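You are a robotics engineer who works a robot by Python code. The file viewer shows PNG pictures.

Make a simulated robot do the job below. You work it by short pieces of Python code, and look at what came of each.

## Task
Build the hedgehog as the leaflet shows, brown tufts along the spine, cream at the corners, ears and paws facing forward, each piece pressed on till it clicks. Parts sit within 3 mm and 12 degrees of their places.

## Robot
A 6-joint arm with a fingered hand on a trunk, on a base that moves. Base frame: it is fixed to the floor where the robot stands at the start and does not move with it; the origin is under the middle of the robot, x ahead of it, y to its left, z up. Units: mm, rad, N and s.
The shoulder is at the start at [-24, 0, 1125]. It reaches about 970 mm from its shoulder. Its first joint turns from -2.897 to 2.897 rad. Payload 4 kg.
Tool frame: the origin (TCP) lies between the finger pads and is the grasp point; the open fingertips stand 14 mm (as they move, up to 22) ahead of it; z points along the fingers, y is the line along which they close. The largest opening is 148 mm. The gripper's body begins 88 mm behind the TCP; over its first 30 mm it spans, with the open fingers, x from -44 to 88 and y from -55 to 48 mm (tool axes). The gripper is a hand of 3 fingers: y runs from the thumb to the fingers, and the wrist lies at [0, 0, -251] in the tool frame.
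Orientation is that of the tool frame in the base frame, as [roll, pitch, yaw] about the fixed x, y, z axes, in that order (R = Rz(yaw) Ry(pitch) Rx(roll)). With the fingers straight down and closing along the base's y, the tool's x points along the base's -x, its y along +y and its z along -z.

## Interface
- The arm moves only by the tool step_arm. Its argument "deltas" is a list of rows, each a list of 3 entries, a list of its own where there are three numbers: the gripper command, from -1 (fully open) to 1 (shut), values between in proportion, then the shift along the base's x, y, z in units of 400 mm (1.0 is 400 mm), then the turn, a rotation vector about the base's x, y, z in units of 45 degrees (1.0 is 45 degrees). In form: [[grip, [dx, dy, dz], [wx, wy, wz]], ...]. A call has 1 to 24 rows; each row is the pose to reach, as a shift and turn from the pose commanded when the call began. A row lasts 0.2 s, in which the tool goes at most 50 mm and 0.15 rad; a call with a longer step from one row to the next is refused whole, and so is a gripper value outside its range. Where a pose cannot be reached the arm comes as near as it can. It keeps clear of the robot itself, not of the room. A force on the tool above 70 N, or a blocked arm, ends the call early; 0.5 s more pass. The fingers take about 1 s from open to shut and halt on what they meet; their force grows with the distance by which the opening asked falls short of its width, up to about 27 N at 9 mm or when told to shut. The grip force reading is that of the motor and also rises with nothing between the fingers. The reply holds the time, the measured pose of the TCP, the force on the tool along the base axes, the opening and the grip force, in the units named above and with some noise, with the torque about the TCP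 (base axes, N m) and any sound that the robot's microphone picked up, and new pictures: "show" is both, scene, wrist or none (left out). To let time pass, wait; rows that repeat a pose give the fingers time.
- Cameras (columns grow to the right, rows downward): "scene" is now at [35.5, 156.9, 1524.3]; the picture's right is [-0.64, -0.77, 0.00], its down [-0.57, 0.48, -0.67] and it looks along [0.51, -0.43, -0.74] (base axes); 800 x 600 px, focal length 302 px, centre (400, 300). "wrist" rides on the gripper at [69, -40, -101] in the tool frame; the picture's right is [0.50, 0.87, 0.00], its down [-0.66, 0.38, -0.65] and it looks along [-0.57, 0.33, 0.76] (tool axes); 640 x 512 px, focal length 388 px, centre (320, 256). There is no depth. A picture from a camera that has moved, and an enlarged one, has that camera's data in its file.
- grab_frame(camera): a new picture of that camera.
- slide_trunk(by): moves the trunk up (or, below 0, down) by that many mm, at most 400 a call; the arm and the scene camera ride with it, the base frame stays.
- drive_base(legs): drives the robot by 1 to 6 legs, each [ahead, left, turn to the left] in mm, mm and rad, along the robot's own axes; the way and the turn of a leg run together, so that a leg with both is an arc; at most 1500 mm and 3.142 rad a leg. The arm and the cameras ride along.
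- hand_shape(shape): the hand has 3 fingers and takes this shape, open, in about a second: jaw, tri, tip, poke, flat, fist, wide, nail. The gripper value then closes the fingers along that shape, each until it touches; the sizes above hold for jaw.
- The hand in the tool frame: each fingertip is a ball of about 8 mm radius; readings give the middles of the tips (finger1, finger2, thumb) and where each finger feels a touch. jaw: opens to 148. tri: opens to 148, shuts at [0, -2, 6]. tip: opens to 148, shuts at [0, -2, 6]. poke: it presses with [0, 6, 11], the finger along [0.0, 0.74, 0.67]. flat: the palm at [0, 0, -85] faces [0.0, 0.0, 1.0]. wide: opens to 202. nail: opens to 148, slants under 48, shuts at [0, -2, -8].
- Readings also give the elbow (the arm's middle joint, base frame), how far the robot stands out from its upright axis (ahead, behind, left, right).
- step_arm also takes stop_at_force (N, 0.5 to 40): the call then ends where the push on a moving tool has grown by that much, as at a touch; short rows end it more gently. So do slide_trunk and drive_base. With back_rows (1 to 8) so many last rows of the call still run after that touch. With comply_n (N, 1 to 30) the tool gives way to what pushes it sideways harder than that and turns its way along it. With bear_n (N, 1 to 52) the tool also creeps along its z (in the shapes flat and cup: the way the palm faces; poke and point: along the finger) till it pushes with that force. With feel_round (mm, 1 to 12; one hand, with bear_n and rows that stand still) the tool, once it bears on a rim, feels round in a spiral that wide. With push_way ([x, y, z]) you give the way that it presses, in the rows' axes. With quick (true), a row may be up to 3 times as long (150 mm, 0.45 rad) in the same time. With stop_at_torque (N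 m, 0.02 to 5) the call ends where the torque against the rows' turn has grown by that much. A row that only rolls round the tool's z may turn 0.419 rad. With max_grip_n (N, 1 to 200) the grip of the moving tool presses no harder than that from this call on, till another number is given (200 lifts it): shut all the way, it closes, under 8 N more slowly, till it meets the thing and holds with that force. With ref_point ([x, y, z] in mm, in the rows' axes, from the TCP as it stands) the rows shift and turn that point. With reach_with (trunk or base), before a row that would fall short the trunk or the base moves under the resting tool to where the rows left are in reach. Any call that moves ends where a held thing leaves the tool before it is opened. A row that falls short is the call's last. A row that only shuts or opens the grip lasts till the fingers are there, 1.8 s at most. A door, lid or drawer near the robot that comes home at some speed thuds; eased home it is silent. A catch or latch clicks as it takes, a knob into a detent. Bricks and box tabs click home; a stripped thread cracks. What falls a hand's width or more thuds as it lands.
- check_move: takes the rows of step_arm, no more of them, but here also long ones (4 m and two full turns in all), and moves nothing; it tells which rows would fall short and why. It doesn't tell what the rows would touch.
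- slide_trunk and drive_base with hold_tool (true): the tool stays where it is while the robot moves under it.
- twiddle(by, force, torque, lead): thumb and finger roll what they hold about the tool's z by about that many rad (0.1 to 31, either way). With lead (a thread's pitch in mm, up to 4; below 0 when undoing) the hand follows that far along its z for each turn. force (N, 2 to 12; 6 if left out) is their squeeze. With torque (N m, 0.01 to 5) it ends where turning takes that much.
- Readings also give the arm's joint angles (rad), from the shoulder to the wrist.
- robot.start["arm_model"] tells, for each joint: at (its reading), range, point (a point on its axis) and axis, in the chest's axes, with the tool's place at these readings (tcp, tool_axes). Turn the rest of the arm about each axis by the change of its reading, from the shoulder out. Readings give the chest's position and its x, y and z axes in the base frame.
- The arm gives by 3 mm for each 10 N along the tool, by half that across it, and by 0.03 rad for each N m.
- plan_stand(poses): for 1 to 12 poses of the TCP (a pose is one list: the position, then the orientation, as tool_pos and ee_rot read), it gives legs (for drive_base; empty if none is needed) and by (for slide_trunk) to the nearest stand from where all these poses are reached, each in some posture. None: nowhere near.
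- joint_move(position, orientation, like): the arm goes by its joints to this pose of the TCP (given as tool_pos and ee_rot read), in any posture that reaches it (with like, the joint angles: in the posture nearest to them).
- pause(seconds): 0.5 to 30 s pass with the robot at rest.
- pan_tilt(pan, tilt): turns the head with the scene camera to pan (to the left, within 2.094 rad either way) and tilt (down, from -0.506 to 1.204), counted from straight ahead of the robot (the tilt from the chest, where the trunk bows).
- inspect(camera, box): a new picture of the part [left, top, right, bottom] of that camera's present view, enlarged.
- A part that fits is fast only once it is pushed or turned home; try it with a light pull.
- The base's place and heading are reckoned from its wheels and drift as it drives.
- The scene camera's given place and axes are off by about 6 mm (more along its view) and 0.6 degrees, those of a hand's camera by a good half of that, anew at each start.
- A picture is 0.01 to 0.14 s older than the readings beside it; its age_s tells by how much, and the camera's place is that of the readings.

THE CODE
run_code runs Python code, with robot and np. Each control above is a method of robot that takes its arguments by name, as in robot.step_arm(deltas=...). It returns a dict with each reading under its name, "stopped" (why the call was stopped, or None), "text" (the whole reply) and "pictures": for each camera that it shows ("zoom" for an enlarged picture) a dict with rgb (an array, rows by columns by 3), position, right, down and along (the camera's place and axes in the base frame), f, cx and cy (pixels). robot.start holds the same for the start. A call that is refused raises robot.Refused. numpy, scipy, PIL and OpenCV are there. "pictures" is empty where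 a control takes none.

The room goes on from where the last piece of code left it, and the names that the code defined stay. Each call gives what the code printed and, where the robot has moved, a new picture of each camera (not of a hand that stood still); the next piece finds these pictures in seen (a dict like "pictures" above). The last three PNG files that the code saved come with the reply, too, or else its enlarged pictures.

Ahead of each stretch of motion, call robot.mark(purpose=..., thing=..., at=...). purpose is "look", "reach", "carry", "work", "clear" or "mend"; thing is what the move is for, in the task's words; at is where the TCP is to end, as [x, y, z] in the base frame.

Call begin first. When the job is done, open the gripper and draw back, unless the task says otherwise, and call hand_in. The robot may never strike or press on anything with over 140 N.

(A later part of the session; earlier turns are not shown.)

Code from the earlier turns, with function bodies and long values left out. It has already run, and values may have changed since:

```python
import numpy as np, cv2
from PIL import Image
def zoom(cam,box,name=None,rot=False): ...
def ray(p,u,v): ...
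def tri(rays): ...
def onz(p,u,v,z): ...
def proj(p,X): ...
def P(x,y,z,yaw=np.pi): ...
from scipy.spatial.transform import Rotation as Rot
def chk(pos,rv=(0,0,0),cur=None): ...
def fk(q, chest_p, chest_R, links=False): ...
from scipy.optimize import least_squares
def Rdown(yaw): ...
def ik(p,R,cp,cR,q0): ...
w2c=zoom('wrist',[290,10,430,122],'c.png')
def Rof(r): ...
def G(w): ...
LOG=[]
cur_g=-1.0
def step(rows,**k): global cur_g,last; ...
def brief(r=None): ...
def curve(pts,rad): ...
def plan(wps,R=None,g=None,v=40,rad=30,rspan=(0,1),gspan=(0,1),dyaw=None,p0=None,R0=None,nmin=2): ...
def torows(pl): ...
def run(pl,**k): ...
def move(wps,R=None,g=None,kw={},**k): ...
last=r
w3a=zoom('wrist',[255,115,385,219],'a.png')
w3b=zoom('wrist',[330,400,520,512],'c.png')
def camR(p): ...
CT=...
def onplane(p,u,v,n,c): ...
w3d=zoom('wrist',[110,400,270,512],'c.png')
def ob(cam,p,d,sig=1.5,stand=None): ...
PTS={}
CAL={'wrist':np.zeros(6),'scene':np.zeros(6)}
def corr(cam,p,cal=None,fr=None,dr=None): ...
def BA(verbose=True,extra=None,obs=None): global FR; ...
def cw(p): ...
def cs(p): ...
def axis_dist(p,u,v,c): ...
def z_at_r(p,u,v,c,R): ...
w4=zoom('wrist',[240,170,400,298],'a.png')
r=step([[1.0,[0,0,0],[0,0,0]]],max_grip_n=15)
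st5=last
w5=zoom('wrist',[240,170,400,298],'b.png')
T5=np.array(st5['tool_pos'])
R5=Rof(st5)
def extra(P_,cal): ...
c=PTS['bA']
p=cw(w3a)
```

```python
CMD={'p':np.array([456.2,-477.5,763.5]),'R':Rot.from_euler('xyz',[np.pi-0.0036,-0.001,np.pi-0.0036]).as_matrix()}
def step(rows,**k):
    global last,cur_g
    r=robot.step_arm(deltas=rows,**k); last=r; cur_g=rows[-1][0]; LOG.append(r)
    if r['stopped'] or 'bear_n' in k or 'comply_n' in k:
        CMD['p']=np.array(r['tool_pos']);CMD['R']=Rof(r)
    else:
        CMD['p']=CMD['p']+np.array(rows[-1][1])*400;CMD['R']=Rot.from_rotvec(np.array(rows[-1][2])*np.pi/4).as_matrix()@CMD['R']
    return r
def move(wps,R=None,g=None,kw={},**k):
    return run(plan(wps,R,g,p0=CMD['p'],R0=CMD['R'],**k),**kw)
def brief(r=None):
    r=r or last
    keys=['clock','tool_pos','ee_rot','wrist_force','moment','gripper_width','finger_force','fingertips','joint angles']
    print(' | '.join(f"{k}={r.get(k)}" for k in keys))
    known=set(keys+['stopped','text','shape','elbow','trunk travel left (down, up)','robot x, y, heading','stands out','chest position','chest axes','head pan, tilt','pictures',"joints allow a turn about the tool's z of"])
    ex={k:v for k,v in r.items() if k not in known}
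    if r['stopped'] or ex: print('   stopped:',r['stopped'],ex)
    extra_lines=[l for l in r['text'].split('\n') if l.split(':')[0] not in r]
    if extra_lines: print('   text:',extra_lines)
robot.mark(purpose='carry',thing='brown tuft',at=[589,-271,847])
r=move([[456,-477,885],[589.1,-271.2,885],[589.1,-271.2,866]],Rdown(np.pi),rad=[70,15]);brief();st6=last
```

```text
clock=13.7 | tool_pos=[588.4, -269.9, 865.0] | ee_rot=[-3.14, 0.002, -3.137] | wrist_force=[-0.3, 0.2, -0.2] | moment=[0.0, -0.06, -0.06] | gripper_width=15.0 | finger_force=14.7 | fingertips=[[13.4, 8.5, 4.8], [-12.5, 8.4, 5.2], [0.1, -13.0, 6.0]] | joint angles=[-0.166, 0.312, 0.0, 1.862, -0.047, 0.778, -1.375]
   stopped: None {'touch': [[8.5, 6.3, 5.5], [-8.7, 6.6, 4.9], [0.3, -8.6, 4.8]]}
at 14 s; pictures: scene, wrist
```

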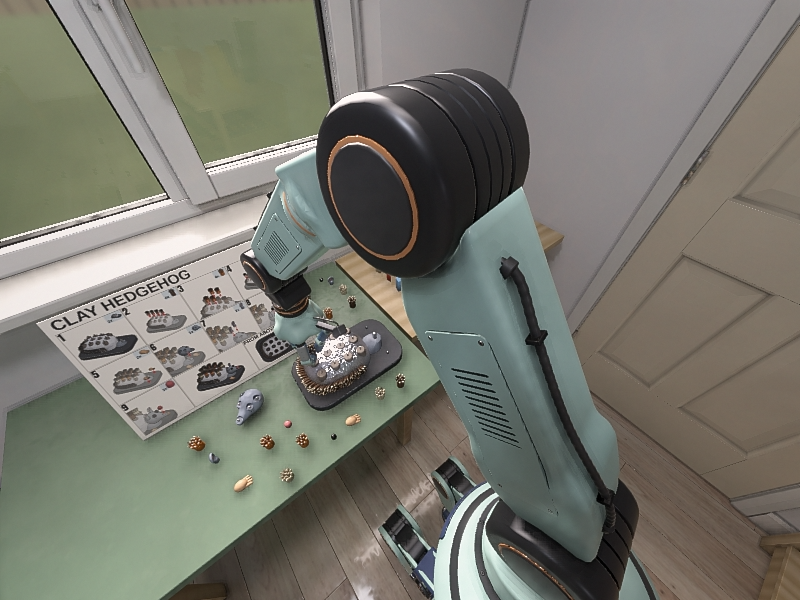

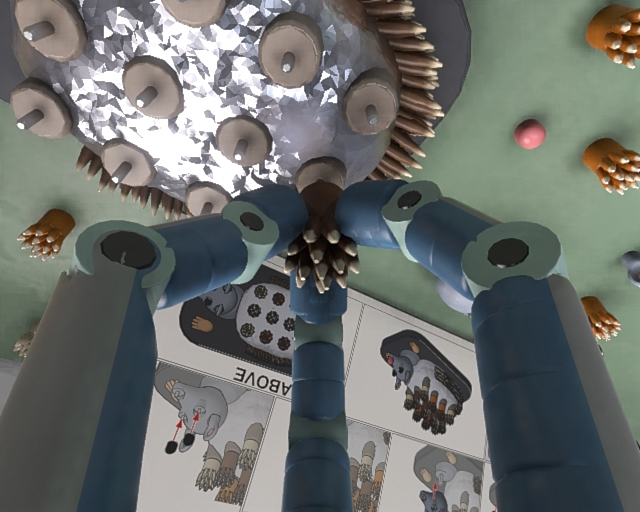

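```python
from PIL import ImageDraw
def mark(p,pts,name=None,cam='wrist',size=6,img=None):
    q=corr(cam,p);im=Image.fromarray(p['rgb']) if img is None else img;d=ImageDraw.Draw(im)
    for n,X in pts.items():
        u,v=proj(q,X)
        if 0<=u<im.size[0] and 0<=v<im.size[1]:
            for a,b in [(-size-4,-size),(size,size+4)]:
                d.line([(u+a,v),(u+b,v)],fill=(255,0,0));d.line([(u,v+a),(u,v+b)],fill=(255,0,0))
            d.text((u+10,v+8),f"{n} {u:.0f},{v:.0f}",fill=(255,255,0))
    if name: im.save(name)
    return im
PEG=[a+str(i) for a in 'NMF' for i in range(4)]
w6a=zoom('wrist',[220,40,400,184]);mark(w6a,{n:PTS[n] for n in PEG},'a.png',size=12)
w6b=zoom('wrist',[5,10,225,186]);mark(w6b,{n:PTS[n] for n in PEG},'b.png',size=12)
w6c=zoom('wrist',[230,150,410,294],'c.png')
```

```text
at 14 s; pictures: a.png, b.png, c.png
```

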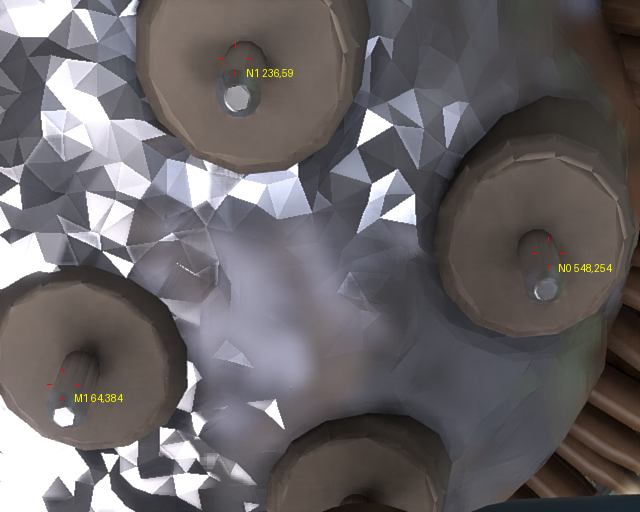

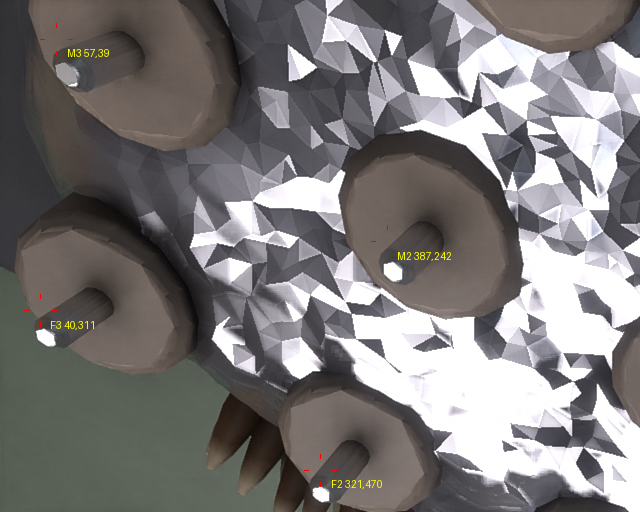

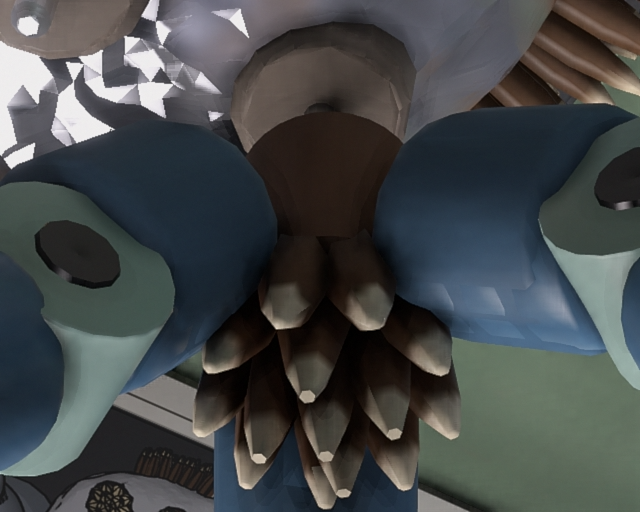

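```python
ob('wrist',w6a,{'N1':(237,97),'N0':(545,289),'M1':(64,417)},1.)
ob('wrist',w6b,{'M3':(66,74),'M2':(393,271),'F3':(46,337),'F2':(321,494)},1.)
s=BA(extra=extra)
for k,v in FR.items(): print(k,v[:3],v[3:]*1e3)
print(R5.T@(PTS['hA']-T5))
print(w6a['position'],np.array(st6['tool_pos'])+Rof(st6)@CT['position'])
```

```text
rms 0.4974463442101456 wrist [ 1.12 -0.2  -0.48] [-0.62 -4.86 -1.2 ] sd [0.46 1.43 1.74] [1.48 1.43 1.15] 
scene [ 0.66  0.29 -6.56] [11.34 -0.59  3.12]
F0 [ 624.89 -271.57  833.81] [1.   0.67 2.43]
F1 [ 622.82 -305.37  839.48] [0.84 0.62 2.29]
F2 [ 621.17 -339.54  839.17] [0.88 0.55 2.31]
F3 [ 619.35 -373.44  834.66] [0.77 0.58 2.26]
M0 [ 590.5  -269.85  837.54] [0.79 0.64 2.29]
M1 [ 589.11 -303.77  840.43] [0.73 0.54 2.25]
M2 [ 587.1  -337.87  841.03] [0.68 0.52 2.22]
M3 [ 585.33 -371.73  838.08] [0.63 0.52 2.19]
N0 [ 556.53 -268.21  834.04] [0.68 0.59 2.27]
N1 [ 554.78 -302.21  838.84] [0.66 0.53 2.24]
N2 [ 552.86 -336.51  839.27] [0.66 0.55 2.2 ]
N3 [ 551.36 -370.17  834.58] [0.65 0.54 2.18]
PF [ 632.29 -439.27  770.72] [0.82 0.59 2.24]
PN [ 532.27 -434.51  770.62] [0.77 0.58 2.41]
bA [ 456.03 -476.82  779.86] [0.52 0.49 2.12]
bA1 [ 451.73 -481.07  778.76] [0.55 0.5  2.13]
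bA2 [ 459.96 -481.15  778.95] [0.55 0.5  2.13]
bA3 [ 451.96 -472.64  778.56] [0.55 0.5  2.13]
bA4 [ 460.11 -472.79  778.85] [0.55 0.5  2.13]
bB [ 453.08 -411.29  781.12] [0.72 0.94 3.1 ]
eye2 [ 901.54 -449.32  745.71] [3.42 0.96 3.76]
hA [ 455.98 -476.2   779.86] [0.39 0.39 2.13]
neck [ 582.74 -432.03  801.27] [0.69 0.55 2.19]
('scene', (np.float64(184.6), np.float64(-190.7), np.float64(1524.3))) [-0.01  0.01 -0.01] [0.17 0.15 0.1 ]
('scene', (np.float64(190.7), np.float64(-190.5), np.float64(1423.3))) [ 0.01 -0.01  0.01] [-0.2  -0.22 -0.11]
('wrist', (np.float64(386.0), np.float64(-517.0), np.float64(863.3))) [-0.01  0.01 -0.  ] [0.01 0.02 0.01]
('wrist', (np.float64(386.1), np.float64(-517.1), np.float64(863.2))) [-0.07 -0.06 -0.1 ] [-0.2   0.27 -0.02]
('wrist', (np.float64(387.4), np.float64(-516.0), np.float64(910.2))) [ 0.05  0.62 -0.08] [0.54 0.64 0.03]
('wrist', (np.float64(406.9), np.float64(-499.4), np.float64(1022.9))) [ 0.22 -0.13  0.06] [-0.86 -1.93  0.08]
('wrist', (np.float64(407.3), np.float64(-499.5), np.float64(1120.7))) [-0.04  0.04  0.16] [ 0.88 -0.23 -0.12]
('wrist', (np.float64(521.0), np.float64(-310.3), np.float64(965.5))) [-0.13 -0.14 -0.04] [-0.45  0.45 -0.05]
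[ -0.15   0.76 -16.66]
[ 521.  -310.3  965.5] [ 519.58 -309.86  966.03]
at 14 s; pictures: none, as the robot has not moved
```

```python
p=cw(w4);c=PTS['bA']
ZT=z_at_r(p,318,44,c,9.4);print('table',ZT,z_at_r(cw(w3a),311,55,c,9.4),'height',c[2]-ZT)
def tocam(p,X): return camR(p).T@(np.array(X)-p['position'])
def fromcam(p,x): return p['position']+camR(p)@x
foot_c=tocam(cw(w5),[PTS['hA'][0],PTS['hA'][1],ZT]);print('foot in cam',foot_c)
foot=fromcam(cw(w6c),foot_c+[0.25,0.5,0]);print('foot',foot,'peg',PTS['M0'],'diff',PTS['M0']-foot)
p=cw(w6c);print('peg base edge',z_at_r(p,320,103,PTS['M0'],2.0),axis_dist(p,320,103,PTS['M0']),axis_dist(p,326,111,foot))
print('boss',axis_dist(p,232,115,PTS['M0']),axis_dist(p,414,100,PTS['M0']))
```

```text
table 740.553820968929 740.4699071474411 height 39.3035049730305
foot in cam [  0.35 -20.02 146.15]
foot [ 590.09 -269.3   842.48] peg [ 590.5  -269.85  837.54] diff [ 0.41 -0.55 -4.93]
peg base edge 827.0028558971799 (np.float64(0.03745037568012309), np.float64(823.4952989829183)) (np.float64(0.009217784662544243), np.float64(825.4562534278069))
boss (np.float64(10.04457502627508), np.float64(828.6054900903173)) (np.float64(-10.855952554350642), np.float64(825.1011310265682))
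at 14 s; pictures: none, as the robot has not moved
```

```python
def rel(ds,g=None,**k):
    g=cur_g if g is None else g
    return step([[g,[float(x)/400 for x in d],[0,0,0]] for d in ds],**k)
robot.mark(purpose='work',thing='brown tuft',at=[589,-270.5,849.5])
r=rel([[0.4,-0.55,-z] for z in (2,4,6,8,10,12,14,15.5,16.5)],stop_at_force=4);brief()
w7=zoom('wrist',[230,150,410,294],'a.png')
```

```text
clock=16.3 | tool_pos=[590.0, -272.0, 849.9] | ee_rot=[3.141, 0.004, -3.137] | wrist_force=[0.9, 1.3, 0.7] | moment=[0.0, 0.0, 0.05] | gripper_width=15.3 | finger_force=14.4 | fingertips=[[13.4, 8.5, 4.8], [-13.5, 8.2, 5.2], [0.1, -13.0, 6.0]] | joint angles=[-0.162, 0.34, 0.0, 1.871, -0.047, 0.742, -1.377]
   stopped: stopped in row 9: the force on the tool changed by as much as was asked; the commanded pose now lies on the row's line, as far along as the tool got {'touch': [[8.0, 6.2, 5.3], [-8.7, 5.9, 4.5], [-0.3, -7.9, 4.9]], 'stopped in row 9': "the force on the tool changed by as much as was asked; the commanded pose now lies on the row's line, as far along as the tool got"}
at 16 s; pictures: scene, wrist, a.png
```

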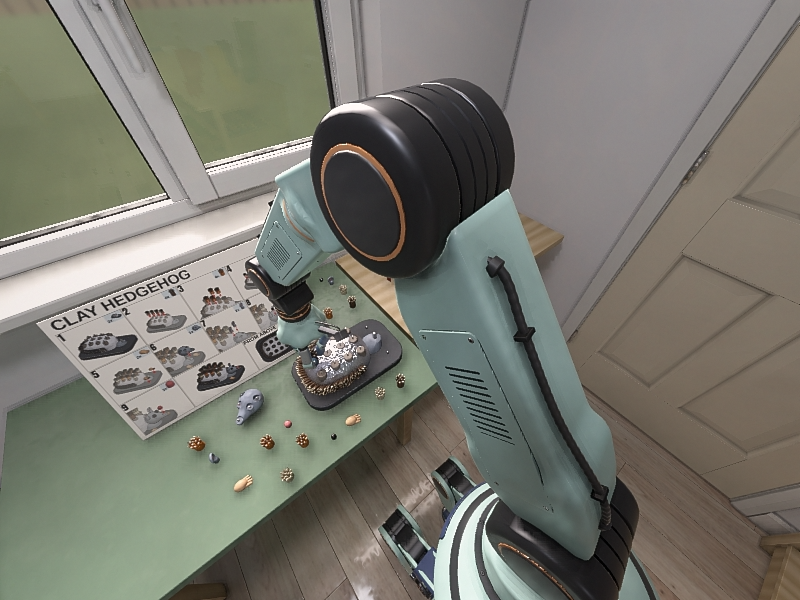

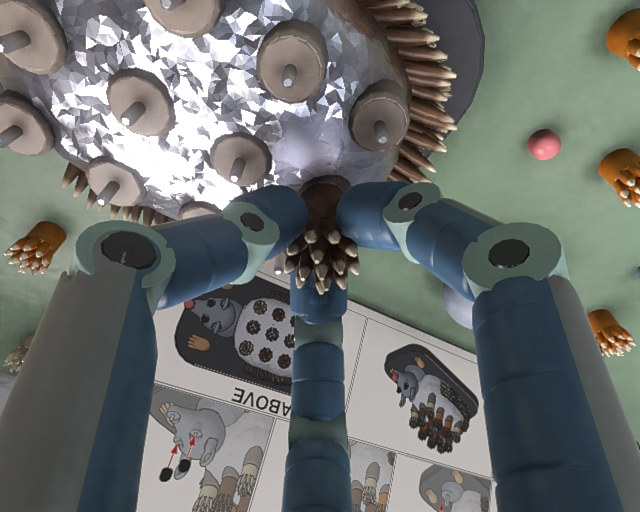

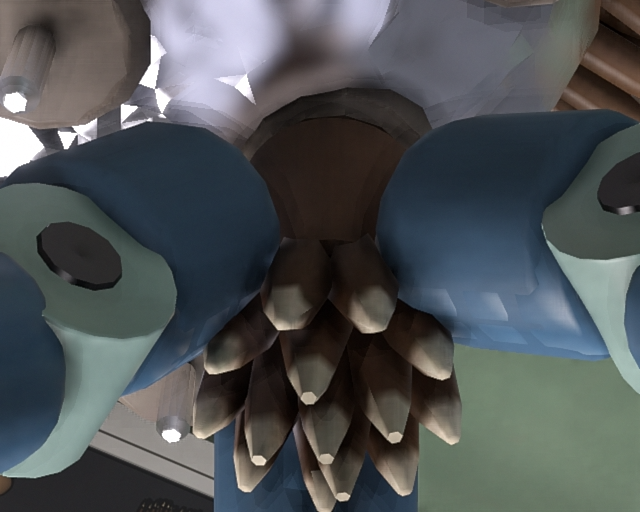

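```python
r=rel([[0,0,0]]*5,bear_n=14);brief()
w8=zoom('wrist',[230,150,410,294],'a.png')
```

```text
clock=17.6 | tool_pos=[591.2, -271.5, 847.1] | ee_rot=[3.14, 0.006, -3.139] | wrist_force=[0.0, 1.9, 14.5] | moment=[0.02, 0.01, -0.01] | gripper_width=15.3 | finger_force=14.9 | fingertips=[[12.8, 8.8, 4.5], [-12.9, 9.0, 5.7], [-0.5, -11.6, 5.5]] | joint angles=[-0.161, 0.346, 0.0, 1.871, -0.045, 0.735, -1.379]
   stopped: None {'mean force': [1.12, 1.51, 9.84], 'touch': [[7.6, 7.0, 5.1], [-9.6, 7.4, 4.5], [0.4, -7.6, 5.3]], 'heard': 'snap'}
at 18 s; pictures: scene, wrist, a.png
```

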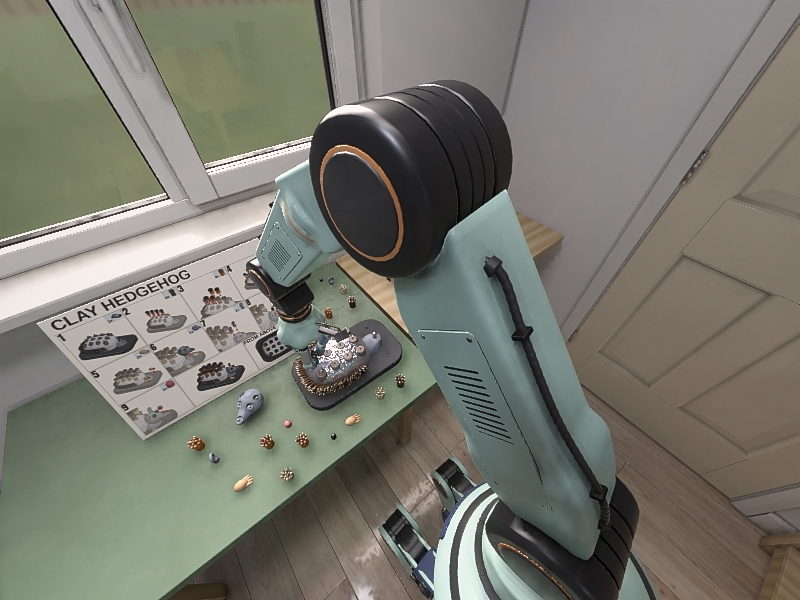

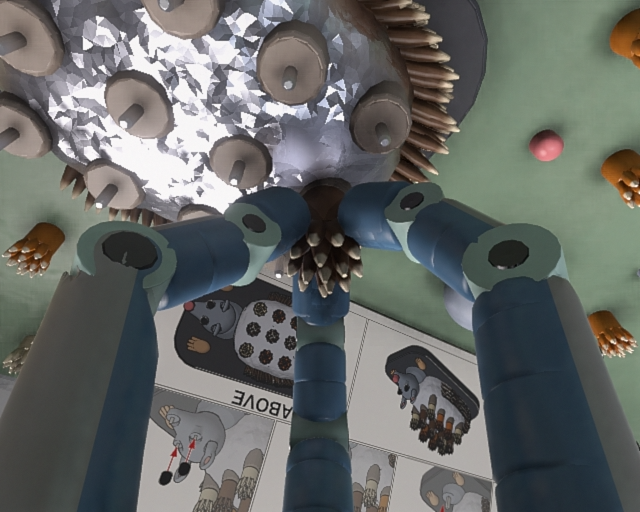

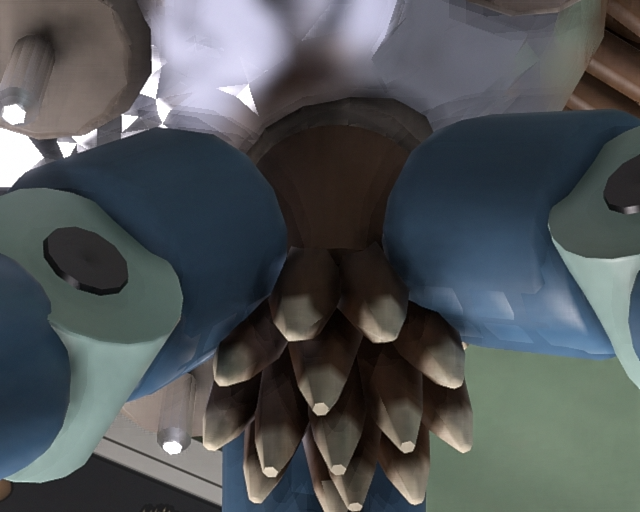

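```python
r=rel([[0,0,2.5],[0,0,5],[0,0,5],[0,0,5]]);brief()
```

```text
clock=18.4 | tool_pos=[590.5, -272.6, 848.9] | ee_rot=[-3.139, 0.004, -3.136] | wrist_force=[-0.1, 1.3, 4.4] | moment=[0.02, 0.0, 0.03] | gripper_width=14.9 | finger_force=15.4 | fingertips=[[12.8, 8.8, 4.5], [-12.9, 9.0, 5.7], [-0.5, -11.6, 5.5]] | joint angles=[-0.162, 0.344, 0.0, 1.871, -0.047, 0.74, -1.377]
   stopped: None {'mean force': [1.03, 0.9, 3.8], 'touch': [[8.0, 7.2, 5.0], [-9.4, 7.2, 4.6], [0.1, -7.1, 5.6]]}
at 18 s; pictures: scene, wrist
```

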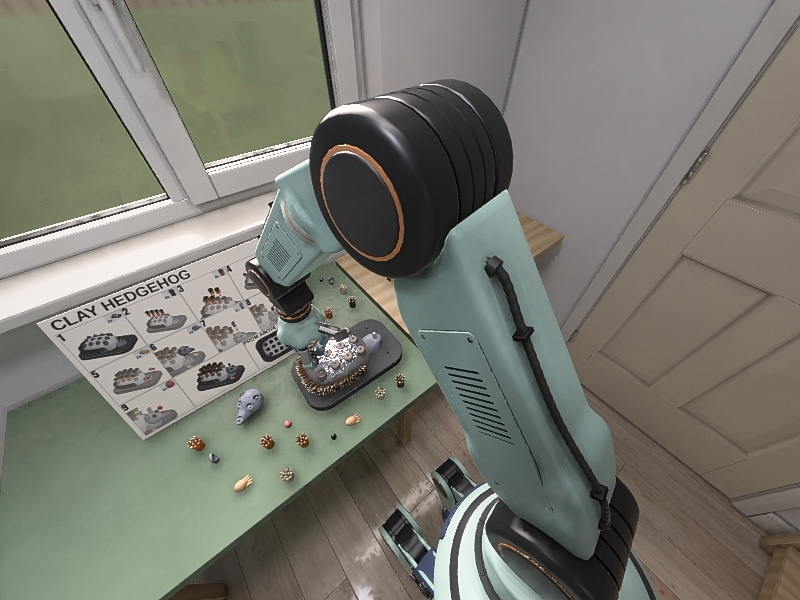

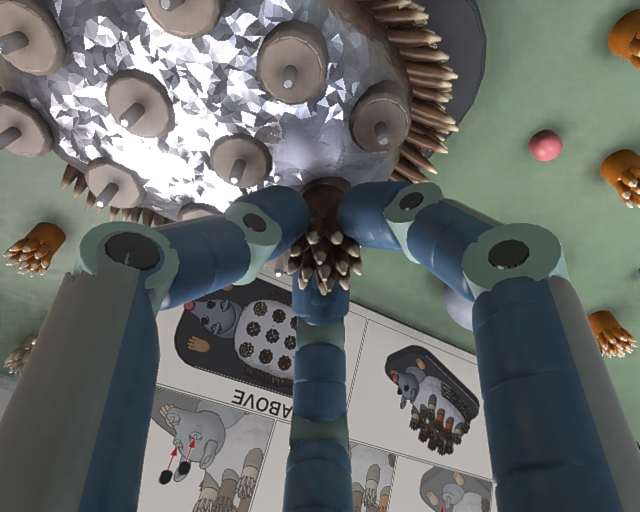

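```python
r=rel([[0,0,3],[0,0,3],[0,0,3]]);brief()
print(r['pictures'].keys())
w9=zoom('wrist',[230,150,410,294],'a.png')
print(w7['position'],w8['position'],seen['wrist']['position'],w9['position'])
```

```text
clock=19.1 | tool_pos=[590.4, -271.0, 849.8] | ee_rot=[-3.139, 0.003, -3.136] | wrist_force=[1.3, -0.2, -1.3] | moment=[-0.02, 0.0, -0.02] | gripper_width=14.4 | finger_force=15.1 | fingertips=[[12.8, 8.8, 4.5], [-12.9, 9.0, 5.7], [-0.5, -11.6, 5.5]] | joint angles=[-0.162, 0.342, 0.0, 1.869, -0.047, 0.744, -1.375]
   stopped: None {'mean force': [0.13, 0.62, -0.97], 'touch': [[8.3, 7.2, 5.6], [-9.4, 7.0, 4.9], [0.0, -7.2, 5.9]]}
dict_keys([])
[ 521.4 -311.   951.5] [ 520.  -311.8  948.3] [ 519.1 -310.6  949.2] [ 520.2 -311.4  950.8]
at 19 s; pictures: scene, wrist, a.png
```

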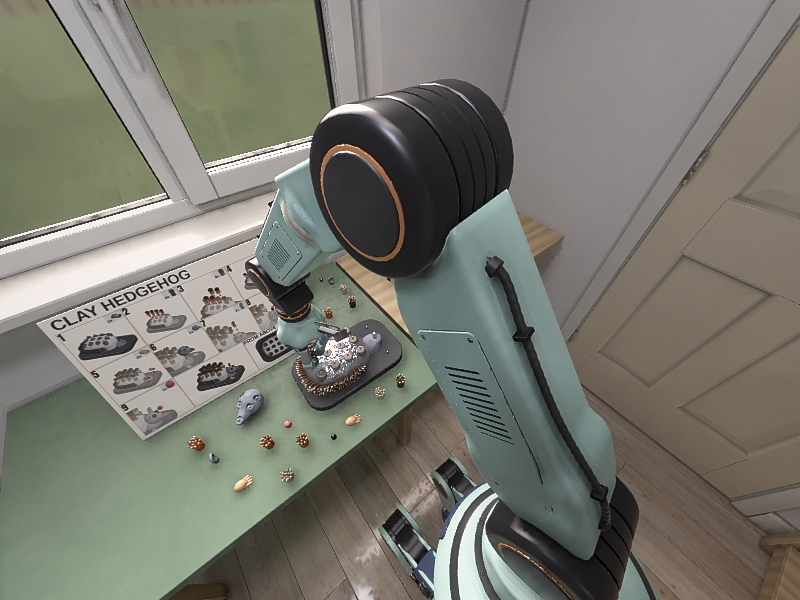

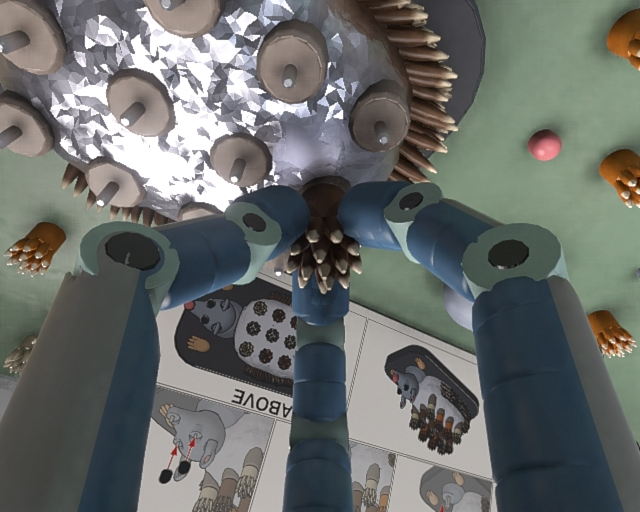

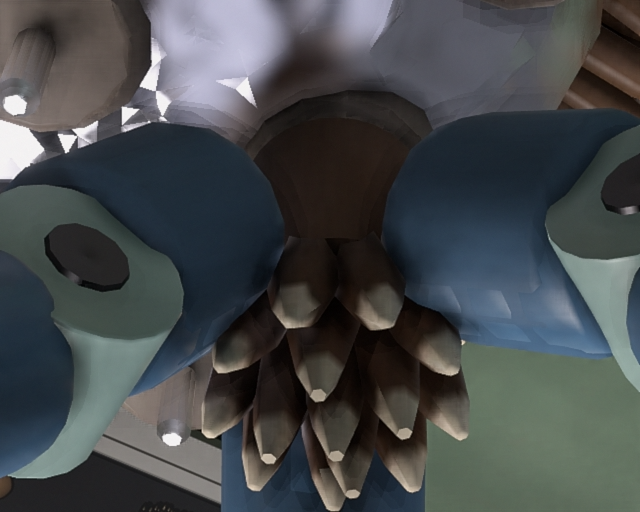

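```python
CMD['p']=np.array([589.8,-271.7,850.3]);CMD['R']=Rdown(np.pi)
robot.mark(purpose='clear',thing='brown tuft',at=[590,-272,895])
r=rel([[0,0,0]],g=G(35));brief()
robot.mark(purpose='reach',thing='brown tuft',at=[453,-412,777.5])
r=move([[589.8,-271.7,905],[453.1,-412,890],[453.1,-412,777.5]],Rdown(np.pi),G(38),rad=[22,60]);brief()
w10=zoom('wrist',[240,150,400,278],'a.png');st10=last
```

```text
clock=20.1 | tool_pos=[589.3, -270.9, 850.3] | ee_rot=[-3.139, 0.003, -3.136] | wrist_force=[0.3, -0.5, 0.5] | moment=[0.0, 0.0, 0.0] | gripper_width=36.1 | finger_force=0.0 | fingertips=[[21.8, 13.6, 5.6], [-21.9, 13.1, 4.3], [-0.2, -24.4, 6.6]] | joint angles=[-0.162, 0.34, 0.0, 1.869, -0.047, 0.744, -1.377]
   stopped: None {'mean force': [0.25, 0.18, -0.88]}
clock=23.0 | tool_pos=[453.3, -413.3, 778.4] | ee_rot=[-3.139, 0.003, -3.136] | wrist_force=[0.7, 0.4, 1.0] | moment=[0.02, 0.02, 0.0] | gripper_width=37.6 | finger_force=0.1 | fingertips=[[23.2, 12.3, 6.2], [-23.3, 13.5, 6.8], [0.6, -25.1, 6.0]] | joint angles=[0.195, 0.274, 0.0, 2.356, 0.112, 0.325, -1.869]
at 23 s; pictures: scene, wrist, a.png
```

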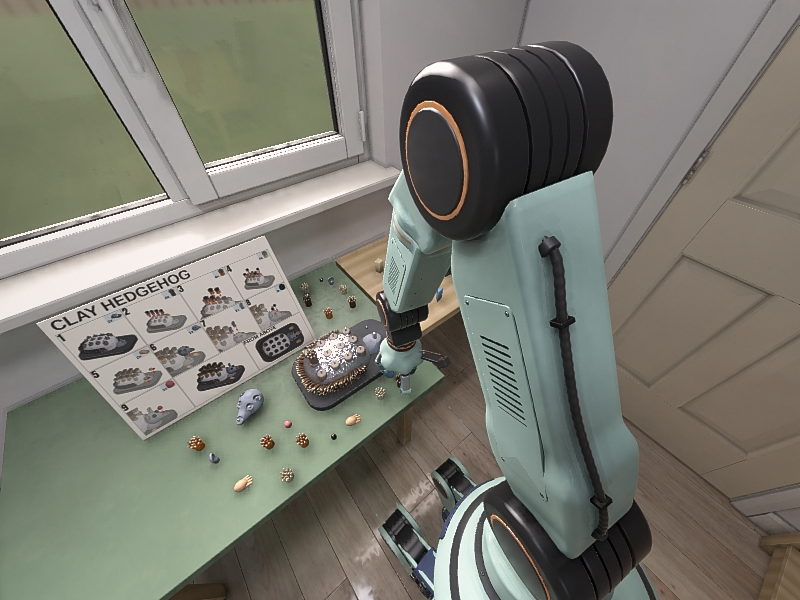

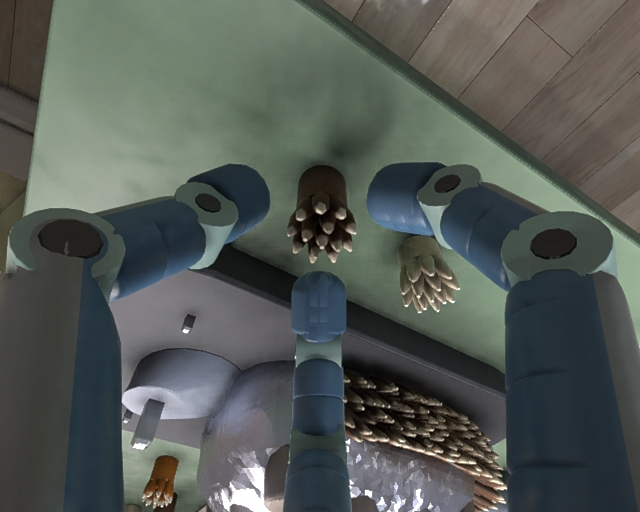

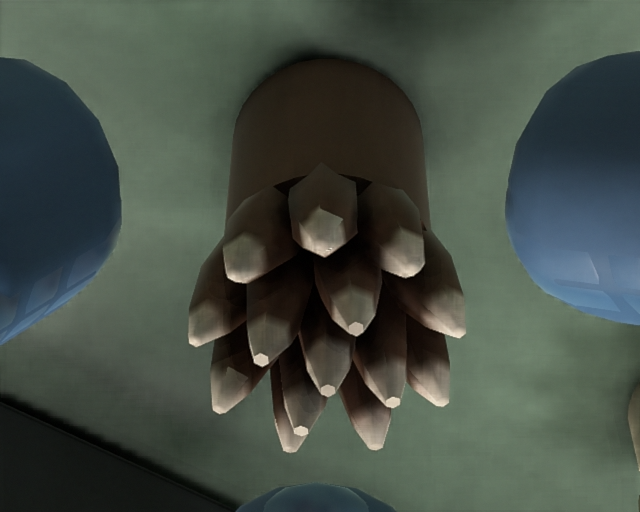

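```python
Rn=np.array([CT['right'],CT['down'],CT['along']]).T;U,_,Vt=np.linalg.svd(Rn);Rn=U@Vt
def setTC():
    global TC_R,TC_p
    TC_R=Rn@Rot.from_rotvec(CAL['wrist'][3:]).as_matrix()
    TC_p=np.array([-0.1,0.8,-16.66])-TC_R@hA_c
hA_c=tocam(cw(w5),PTS['hA']);setTC();print(TC_p)
def tc(p):
    q=dict(p);q.update(position=TC_p,right=TC_R[:,0],down=TC_R[:,1],along=TC_R[:,2]);return q
def wc(p,T=None,R=None):
    T=CMD['p'] if T is None else T;R=CMD['R'] if R is None else R
    Rr=R@TC_R;q=dict(p);q.update(position=T+R@TC_p,right=Rr[:,0],down=Rr[:,1],along=Rr[:,2]);return q
GC=np.array([0.,0.9,0])
HB=39.3
X=onz(tc(w10),328,390,778.0-(ZT+HB));print('tip in tool',X)
print('base edge z',z_at_r(tc(w10),328,57,X,9.4),'expected',778-ZT)
d=CMD['R']@(X-GC);d[2]=0;print(d)
```

```text
[  69.98  -39.19 -101.08]
tip in tool [-0.92  1.79 -1.85]
base edge z 38.31196268922214 expected 37.44617903107098
[0.92 0.89 0.  ]
at 23 s; pictures: none, as the robot has not moved
```

```python
r=step([[G(31),[0.8/400,0.8/400,0],[0,0,0]],[1.0,[0.8/400,0.8/400,0],[0,0,0]]],max_grip_n=15);brief()
w11=zoom('wrist',[240,150,400,278],'a.png');st11=last
s11=zoom('scene',[360,335,460,410],'b.png')
```

```text
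clock=24.6 | tool_pos=[453.8, -411.9, 777.3] | ee_rot=[-3.139, 0.003, -3.136] | wrist_force=[0.3, 1.0, 0.7] | moment=[0.0, -0.01, -0.02] | gripper_width=16.6 | finger_force=15.0 | fingertips=[[14.8, 8.3, 6.6], [-15.6, 7.0, 4.6], [0.3, -14.6, 5.0]] | joint angles=[0.192, 0.276, 0.0, 2.354, 0.11, 0.325, -1.864]
   stopped: None {'touch': [[9.5, 6.3, 5.2], [-10.1, 6.3, 6.9], [0.3, -8.8, 5.2]]}
at 25 s; pictures: scene, wrist, a.png, b.png
```

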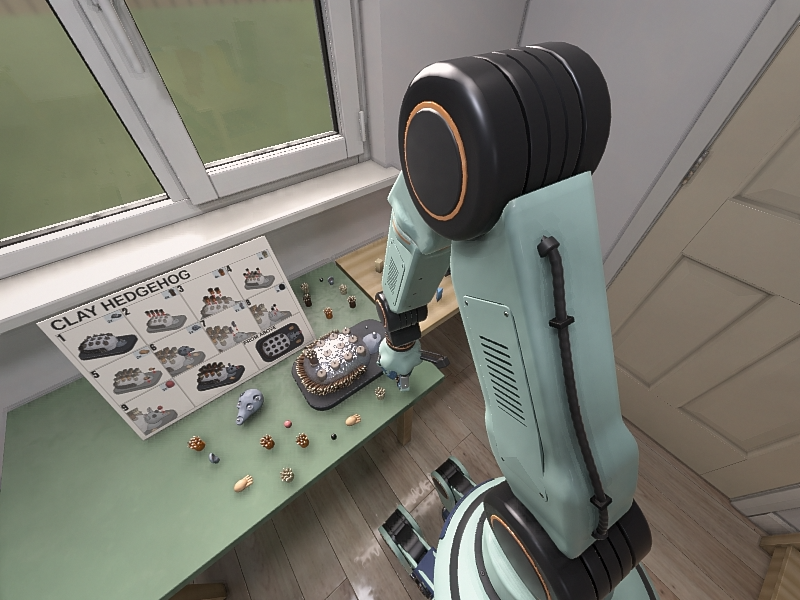

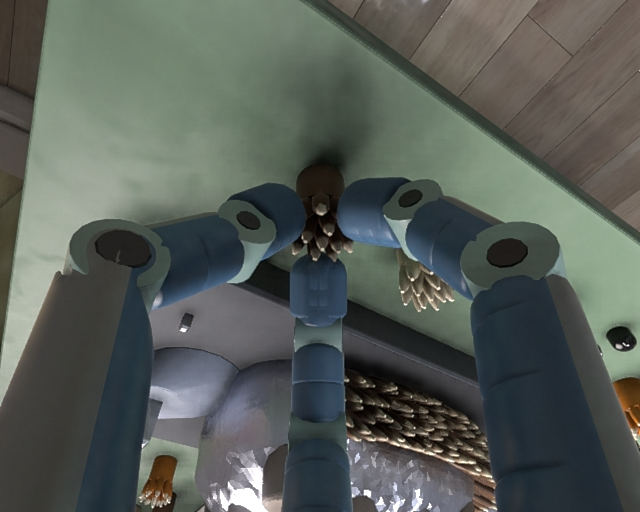

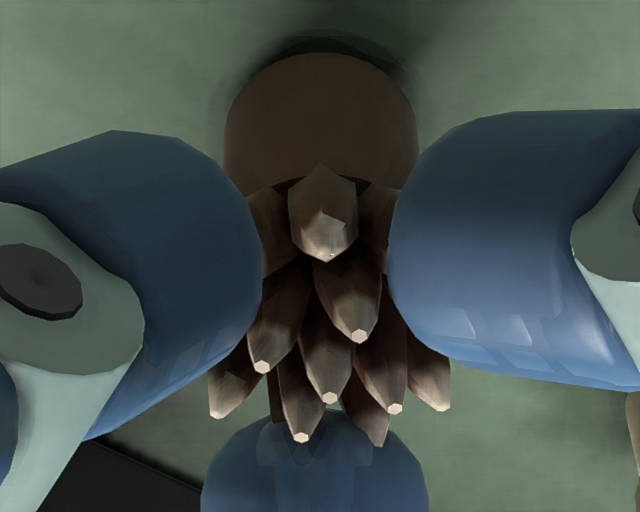

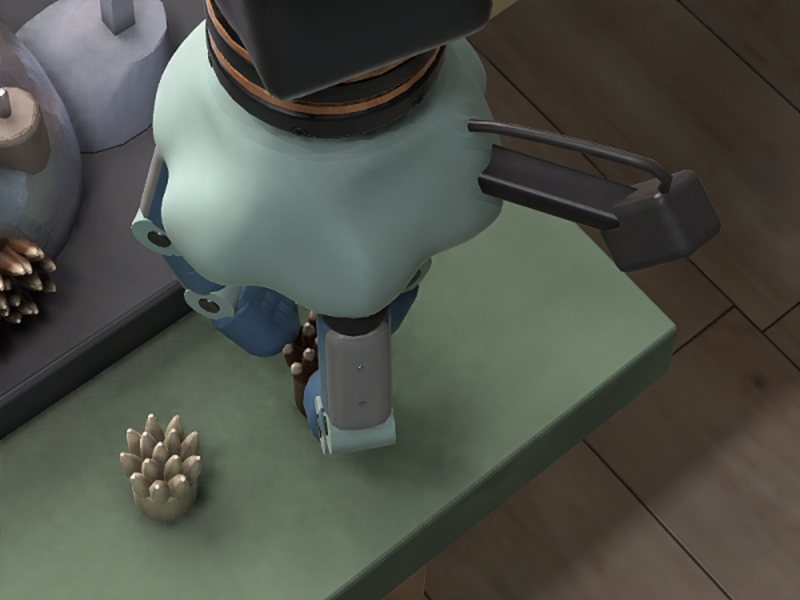

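```python
def pegview(names=PEG,box=(150,20,470,276),name='a.png'):
    p=zoom('wrist',box)
    q=wc(p);im=Image.fromarray(p['rgb']);d=ImageDraw.Draw(im)
    for n in names:
        u,v=proj(q,PTS[n]+OFF)
        if 0<=u<640 and 0<=v<512:
            for a,b in [(-13,-8),(8,13)]:
                d.line([(u+a,v),(u+b,v)],fill=(255,0,0));d.line([(u,v+a),(u,v+b)],fill=(255,0,0))
            d.text((u+14,v+10),f"{n} {u:.0f},{v:.0f}",fill=(255,255,0))
    im.save(name);return p
OFF=np.array([-0.7,-0.2,0.5])  # commanded frame minus fitted frame
robot.mark(purpose='carry',thing='brown tuft',at=[588.4,-305.2,867])
r=move([[454,-411,897],[588.4,-305.2,897],[588.4,-305.2,883]],Rdown(np.pi),rad=[60,12]);brief()
pa=pegview(box=(210,20,430,196));pb=pegview(box=(10,10,230,186),name='b.png')
pc=zoom('wrist',[240,130,400,258],'c.png')
```

```text
clock=27.0 | tool_pos=[587.8, -304.1, 882.6] | ee_rot=[-3.139, 0.003, -3.136] | wrist_force=[0.0, 0.4, 0.4] | moment=[-0.01, 0.01, -0.03] | gripper_width=16.6 | finger_force=14.7 | fingertips=[[14.8, 8.3, 6.6], [-15.6, 7.0, 4.6], [0.3, -14.6, 5.0]] | joint angles=[-0.091, 0.274, 0.0, 1.866, -0.026, 0.812, -1.463]
   stopped: None {'touch': [[8.6, 4.9, 5.3], [-9.8, 5.5, 6.2], [0.5, -9.8, 4.7]]}
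at 27 s; pictures: scene, wrist, a.png, b.png, c.png
```

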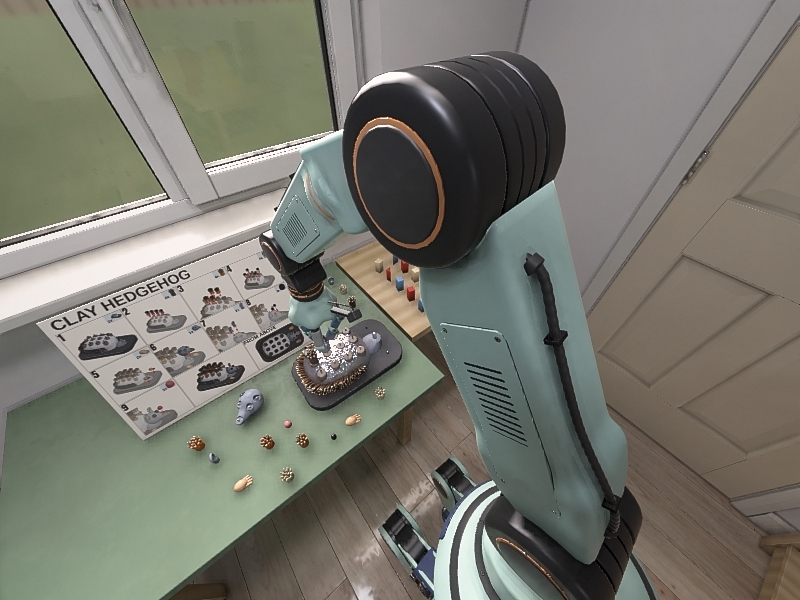

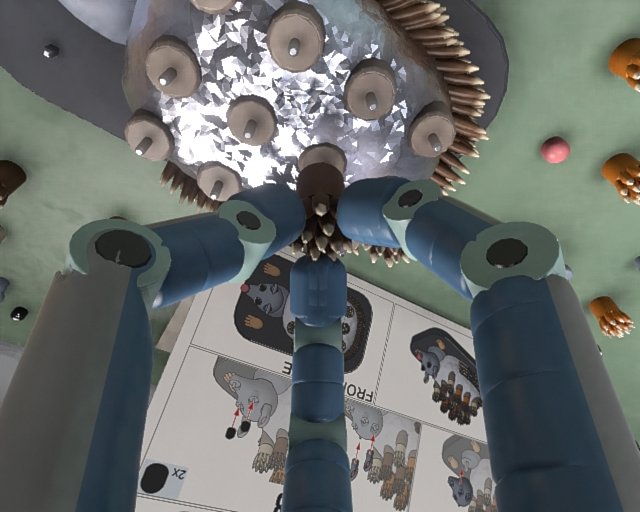

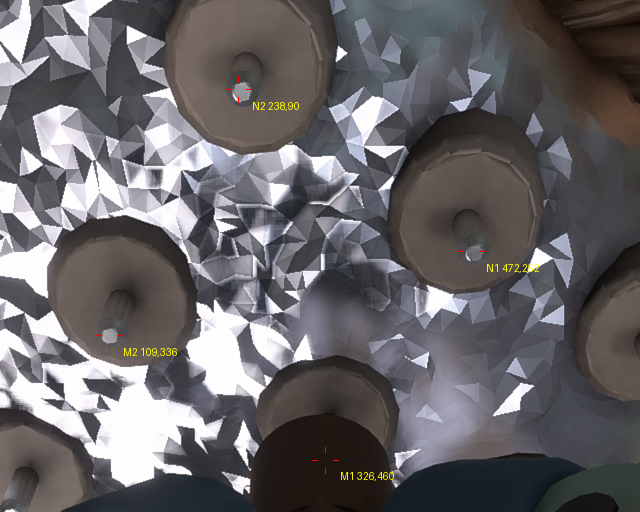

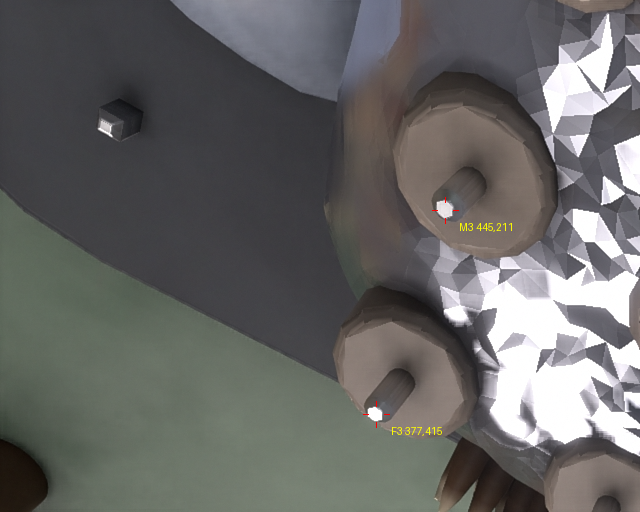

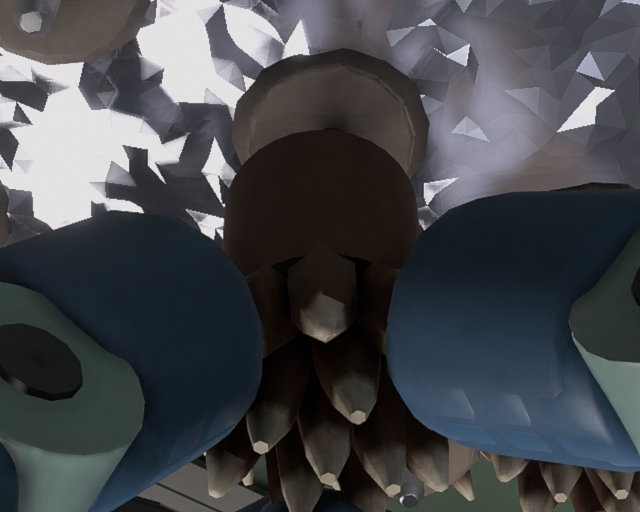

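```python
def pnp(obs,pts=None,st=1.5,sr=0.003,verbose=True):
    # obs: list of (pic, {name:(u,v)}); returns true tool pose in the fitted frame
    pts=PTS if pts is None else pts
    T0=CMD['p']-OFF;R0=CMD['R']
    def f(x):
        T=T0+x[:3];R=Rot.from_rotvec(x[3:]).as_matrix()@R0;out=[]
        for p,d in obs:
            q=wc(p,T,R)
            for n,uv in d.items(): out+=list((proj(q,pts[n])-uv)/1.5)
        return np.r_[out,x[:3]/st,x[3:]/sr]
    s=least_squares(f,np.zeros(6),x_scale=[1,1,1,.01,.01,.01]);x=s.x
    if verbose: print('pnp dT',x[:3],'dR',x[3:]*1e3,'res px',s.fun[:-6]*1.5)
    return T0+x[:3],Rot.from_rotvec(x[3:]).as_matrix()@R0
def foot_from_edge(p,u,v,zf,Rr=9.4):
    X=onz(tc(p),u,v,zf);h=X[:2]-TC_p[:2];h/=np.linalg.norm(h)
    return np.r_[X[:2]+Rr*h,zf]
T,R=pnp([(pa,{'N2':(241,92),'N1':(474,253),'M2':(109,335)}),(pb,{'M3':(444,209),'F3':(375,414)})])
ft=foot_from_edge(pc,321.5,129,37.0);print('foot tool',ft,'tip',onz(tc(pc),329,479,37-HB))
dd=PTS['M1']-(T+R@ft);print(dd)
```

```text
pnp dT [ 0.1  -0.02 -0.58] dR [ 0.04 -0.64  3.51] res px [-1.15 -2.28 -0.35  0.18  0.62  1.19  0.86  0.91  0.13  0.21]
foot tool [ 0.03  0.37 37.  ] tip [-1.4   2.16 -2.3 ]
[-0.08  0.88 -4.49]
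at 27 s; pictures: none, as the robot has not moved
```

```python
sv=dict(CMD)
CMD['p']=np.array([589.1,-271.2,866.]);print(pnp([(w6a,{'N1':(237,97),'N0':(545,289),'M1':(64,417)}),(w6b,{'M3':(66,74),'M2':(393,271),'F3':(46,337),'F2':(321,494)})])[0])
CMD['p']=np.array([589.5,-271.75,850.]);print(pnp([(w7,{'M1':(15,101),'F0':(171,435)})],sr=0.002)[0])
CMD.update(sv)
def insert(dxy,depth,F=4,extra=1.5):
    xy0=CMD['p'][:2]+dxy
    zs=list(np.arange(2.5,depth+extra,2.5))+[depth+extra]
    r=rel([[dxy[0],dxy[1],-z] for z in zs],stop_at_force=F)
    CMD['p'][:2]=xy0
    return r
z0=CMD['p'][2];Rk=CMD['R'].copy()
robot.mark(purpose='work',thing='brown tuft',at=[588.4,-304.4,867])
r=insert([-0.1,0.9],15.0);brief();CMD['R']=Rk;print('went',z0-r['tool_pos'][2])
pd=zoom('wrist',[240,130,400,258],'a.png')
```

```text
pnp dT [ 0.31  0.66 -0.7 ] dR [-0.69 -0.34  2.93] res px [-0.24  0.01 -0.01 -0.42  0.32 -0.28  0.01  0.14 -0.16  0.18 -0.06  0.32  0.23  0.17]
[ 590.11 -270.34  864.8 ]
pnp dT [ 1.21  0.21 -0.56] dR [-0.17  0.21  0.1 ] res px [-0.    0.46 -0.04 -0.54]
[ 591.41 -271.34  848.94]
clock=28.7 | tool_pos=[588.2, -304.4, 867.2] | ee_rot=[-3.141, 0.003, -3.136] | wrist_force=[-0.2, 0.0, 0.5] | moment=[0.0, 0.0, 0.0] | gripper_width=16.6 | finger_force=14.8 | fingertips=[[14.8, 8.3, 6.6], [-15.6, 7.0, 4.6], [0.3, -14.6, 5.0]] | joint angles=[-0.093, 0.298, 0.0, 1.88, -0.026, 0.773, -1.461]
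   stopped: None {'touch': [[8.5, 5.5, 5.4], [-10.7, 5.8, 5.3], [-0.1, -9.1, 5.8]]}
went 15.799999999999955
at 29 s; pictures: scene, wrist, a.png
```

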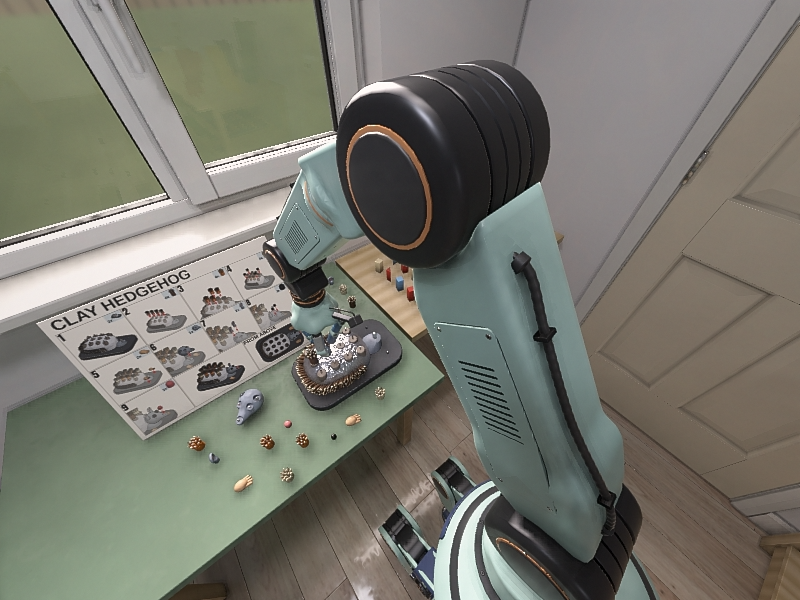

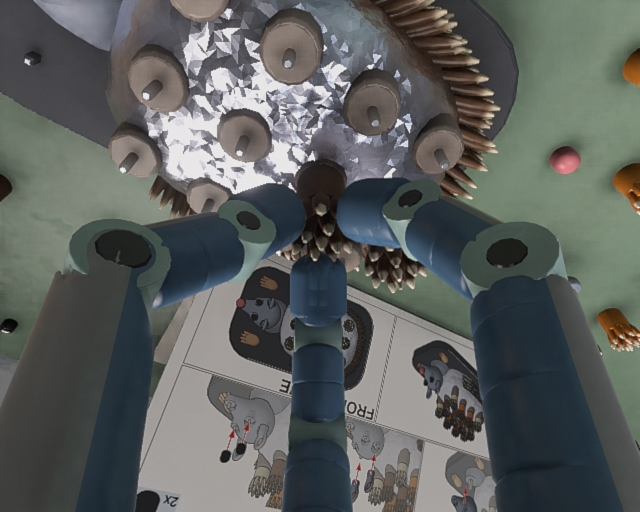

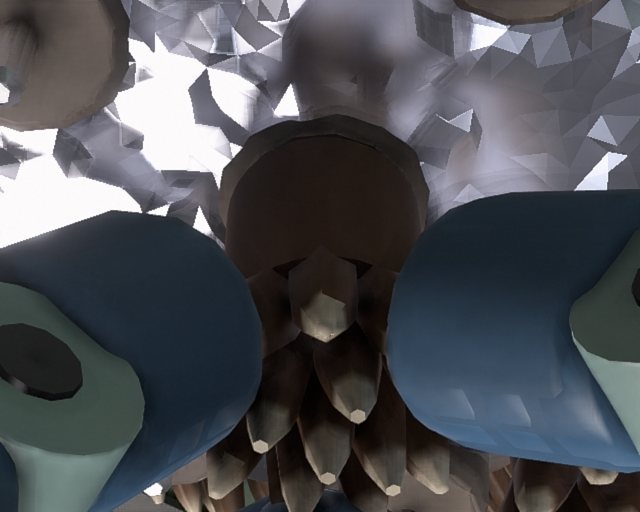

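```python
def press(F=14,n=5,pull=True,up=None,**k):
    xy=CMD['p'][:2].copy();Rk=CMD['R'].copy()
    r=rel([[0,0,0]]*n,bear_n=F,**k);brief(r)
    heard=r.get('heard');fz=r['wrist_force'][2]
    CMD['p'][:2]=xy;CMD['R']=Rk
    if heard and pull:
        up=fz*0.5+2.3 if up is None else up
        r=rel([[0,0,up*.5],[0,0,up],[0,0,up],[0,0,up]]);print('pull',r.get('mean force'),r['wrist_force'],r['tool_pos'],r.get('heard'),r['gripper_width'],r['stopped'])
    return heard
h=press()
pd=zoom('wrist',[240,130,400,258],'a.png')
```

```text
clock=29.9 | tool_pos=[587.9, -305.6, 863.9] | ee_rot=[-3.141, 0.006, -3.136] | wrist_force=[0.0, -0.5, 14.7] | moment=[0.01, -0.02, 0.02] | gripper_width=17.2 | finger_force=15.1 | fingertips=[[14.5, 8.6, 4.9], [-14.1, 8.4, 4.8], [0.3, -14.6, 5.0]] | joint angles=[-0.091, 0.304, 0.0, 1.881, -0.026, 0.764, -1.463]
   stopped: None {'mean force': [-0.44, -0.46, 10.35], 'touch': [[8.8, 4.5, 4.4], [-10.0, 6.9, 4.1], [-0.2, -8.7, 5.3]], 'heard': 'snap'}
pull [-0.24, 0.38, -5.74] [0.1, 1.0, -5.9] [587.6, -305.2, 866.0] None 16.7 None
at 31 s; pictures: scene, wrist, a.png
```

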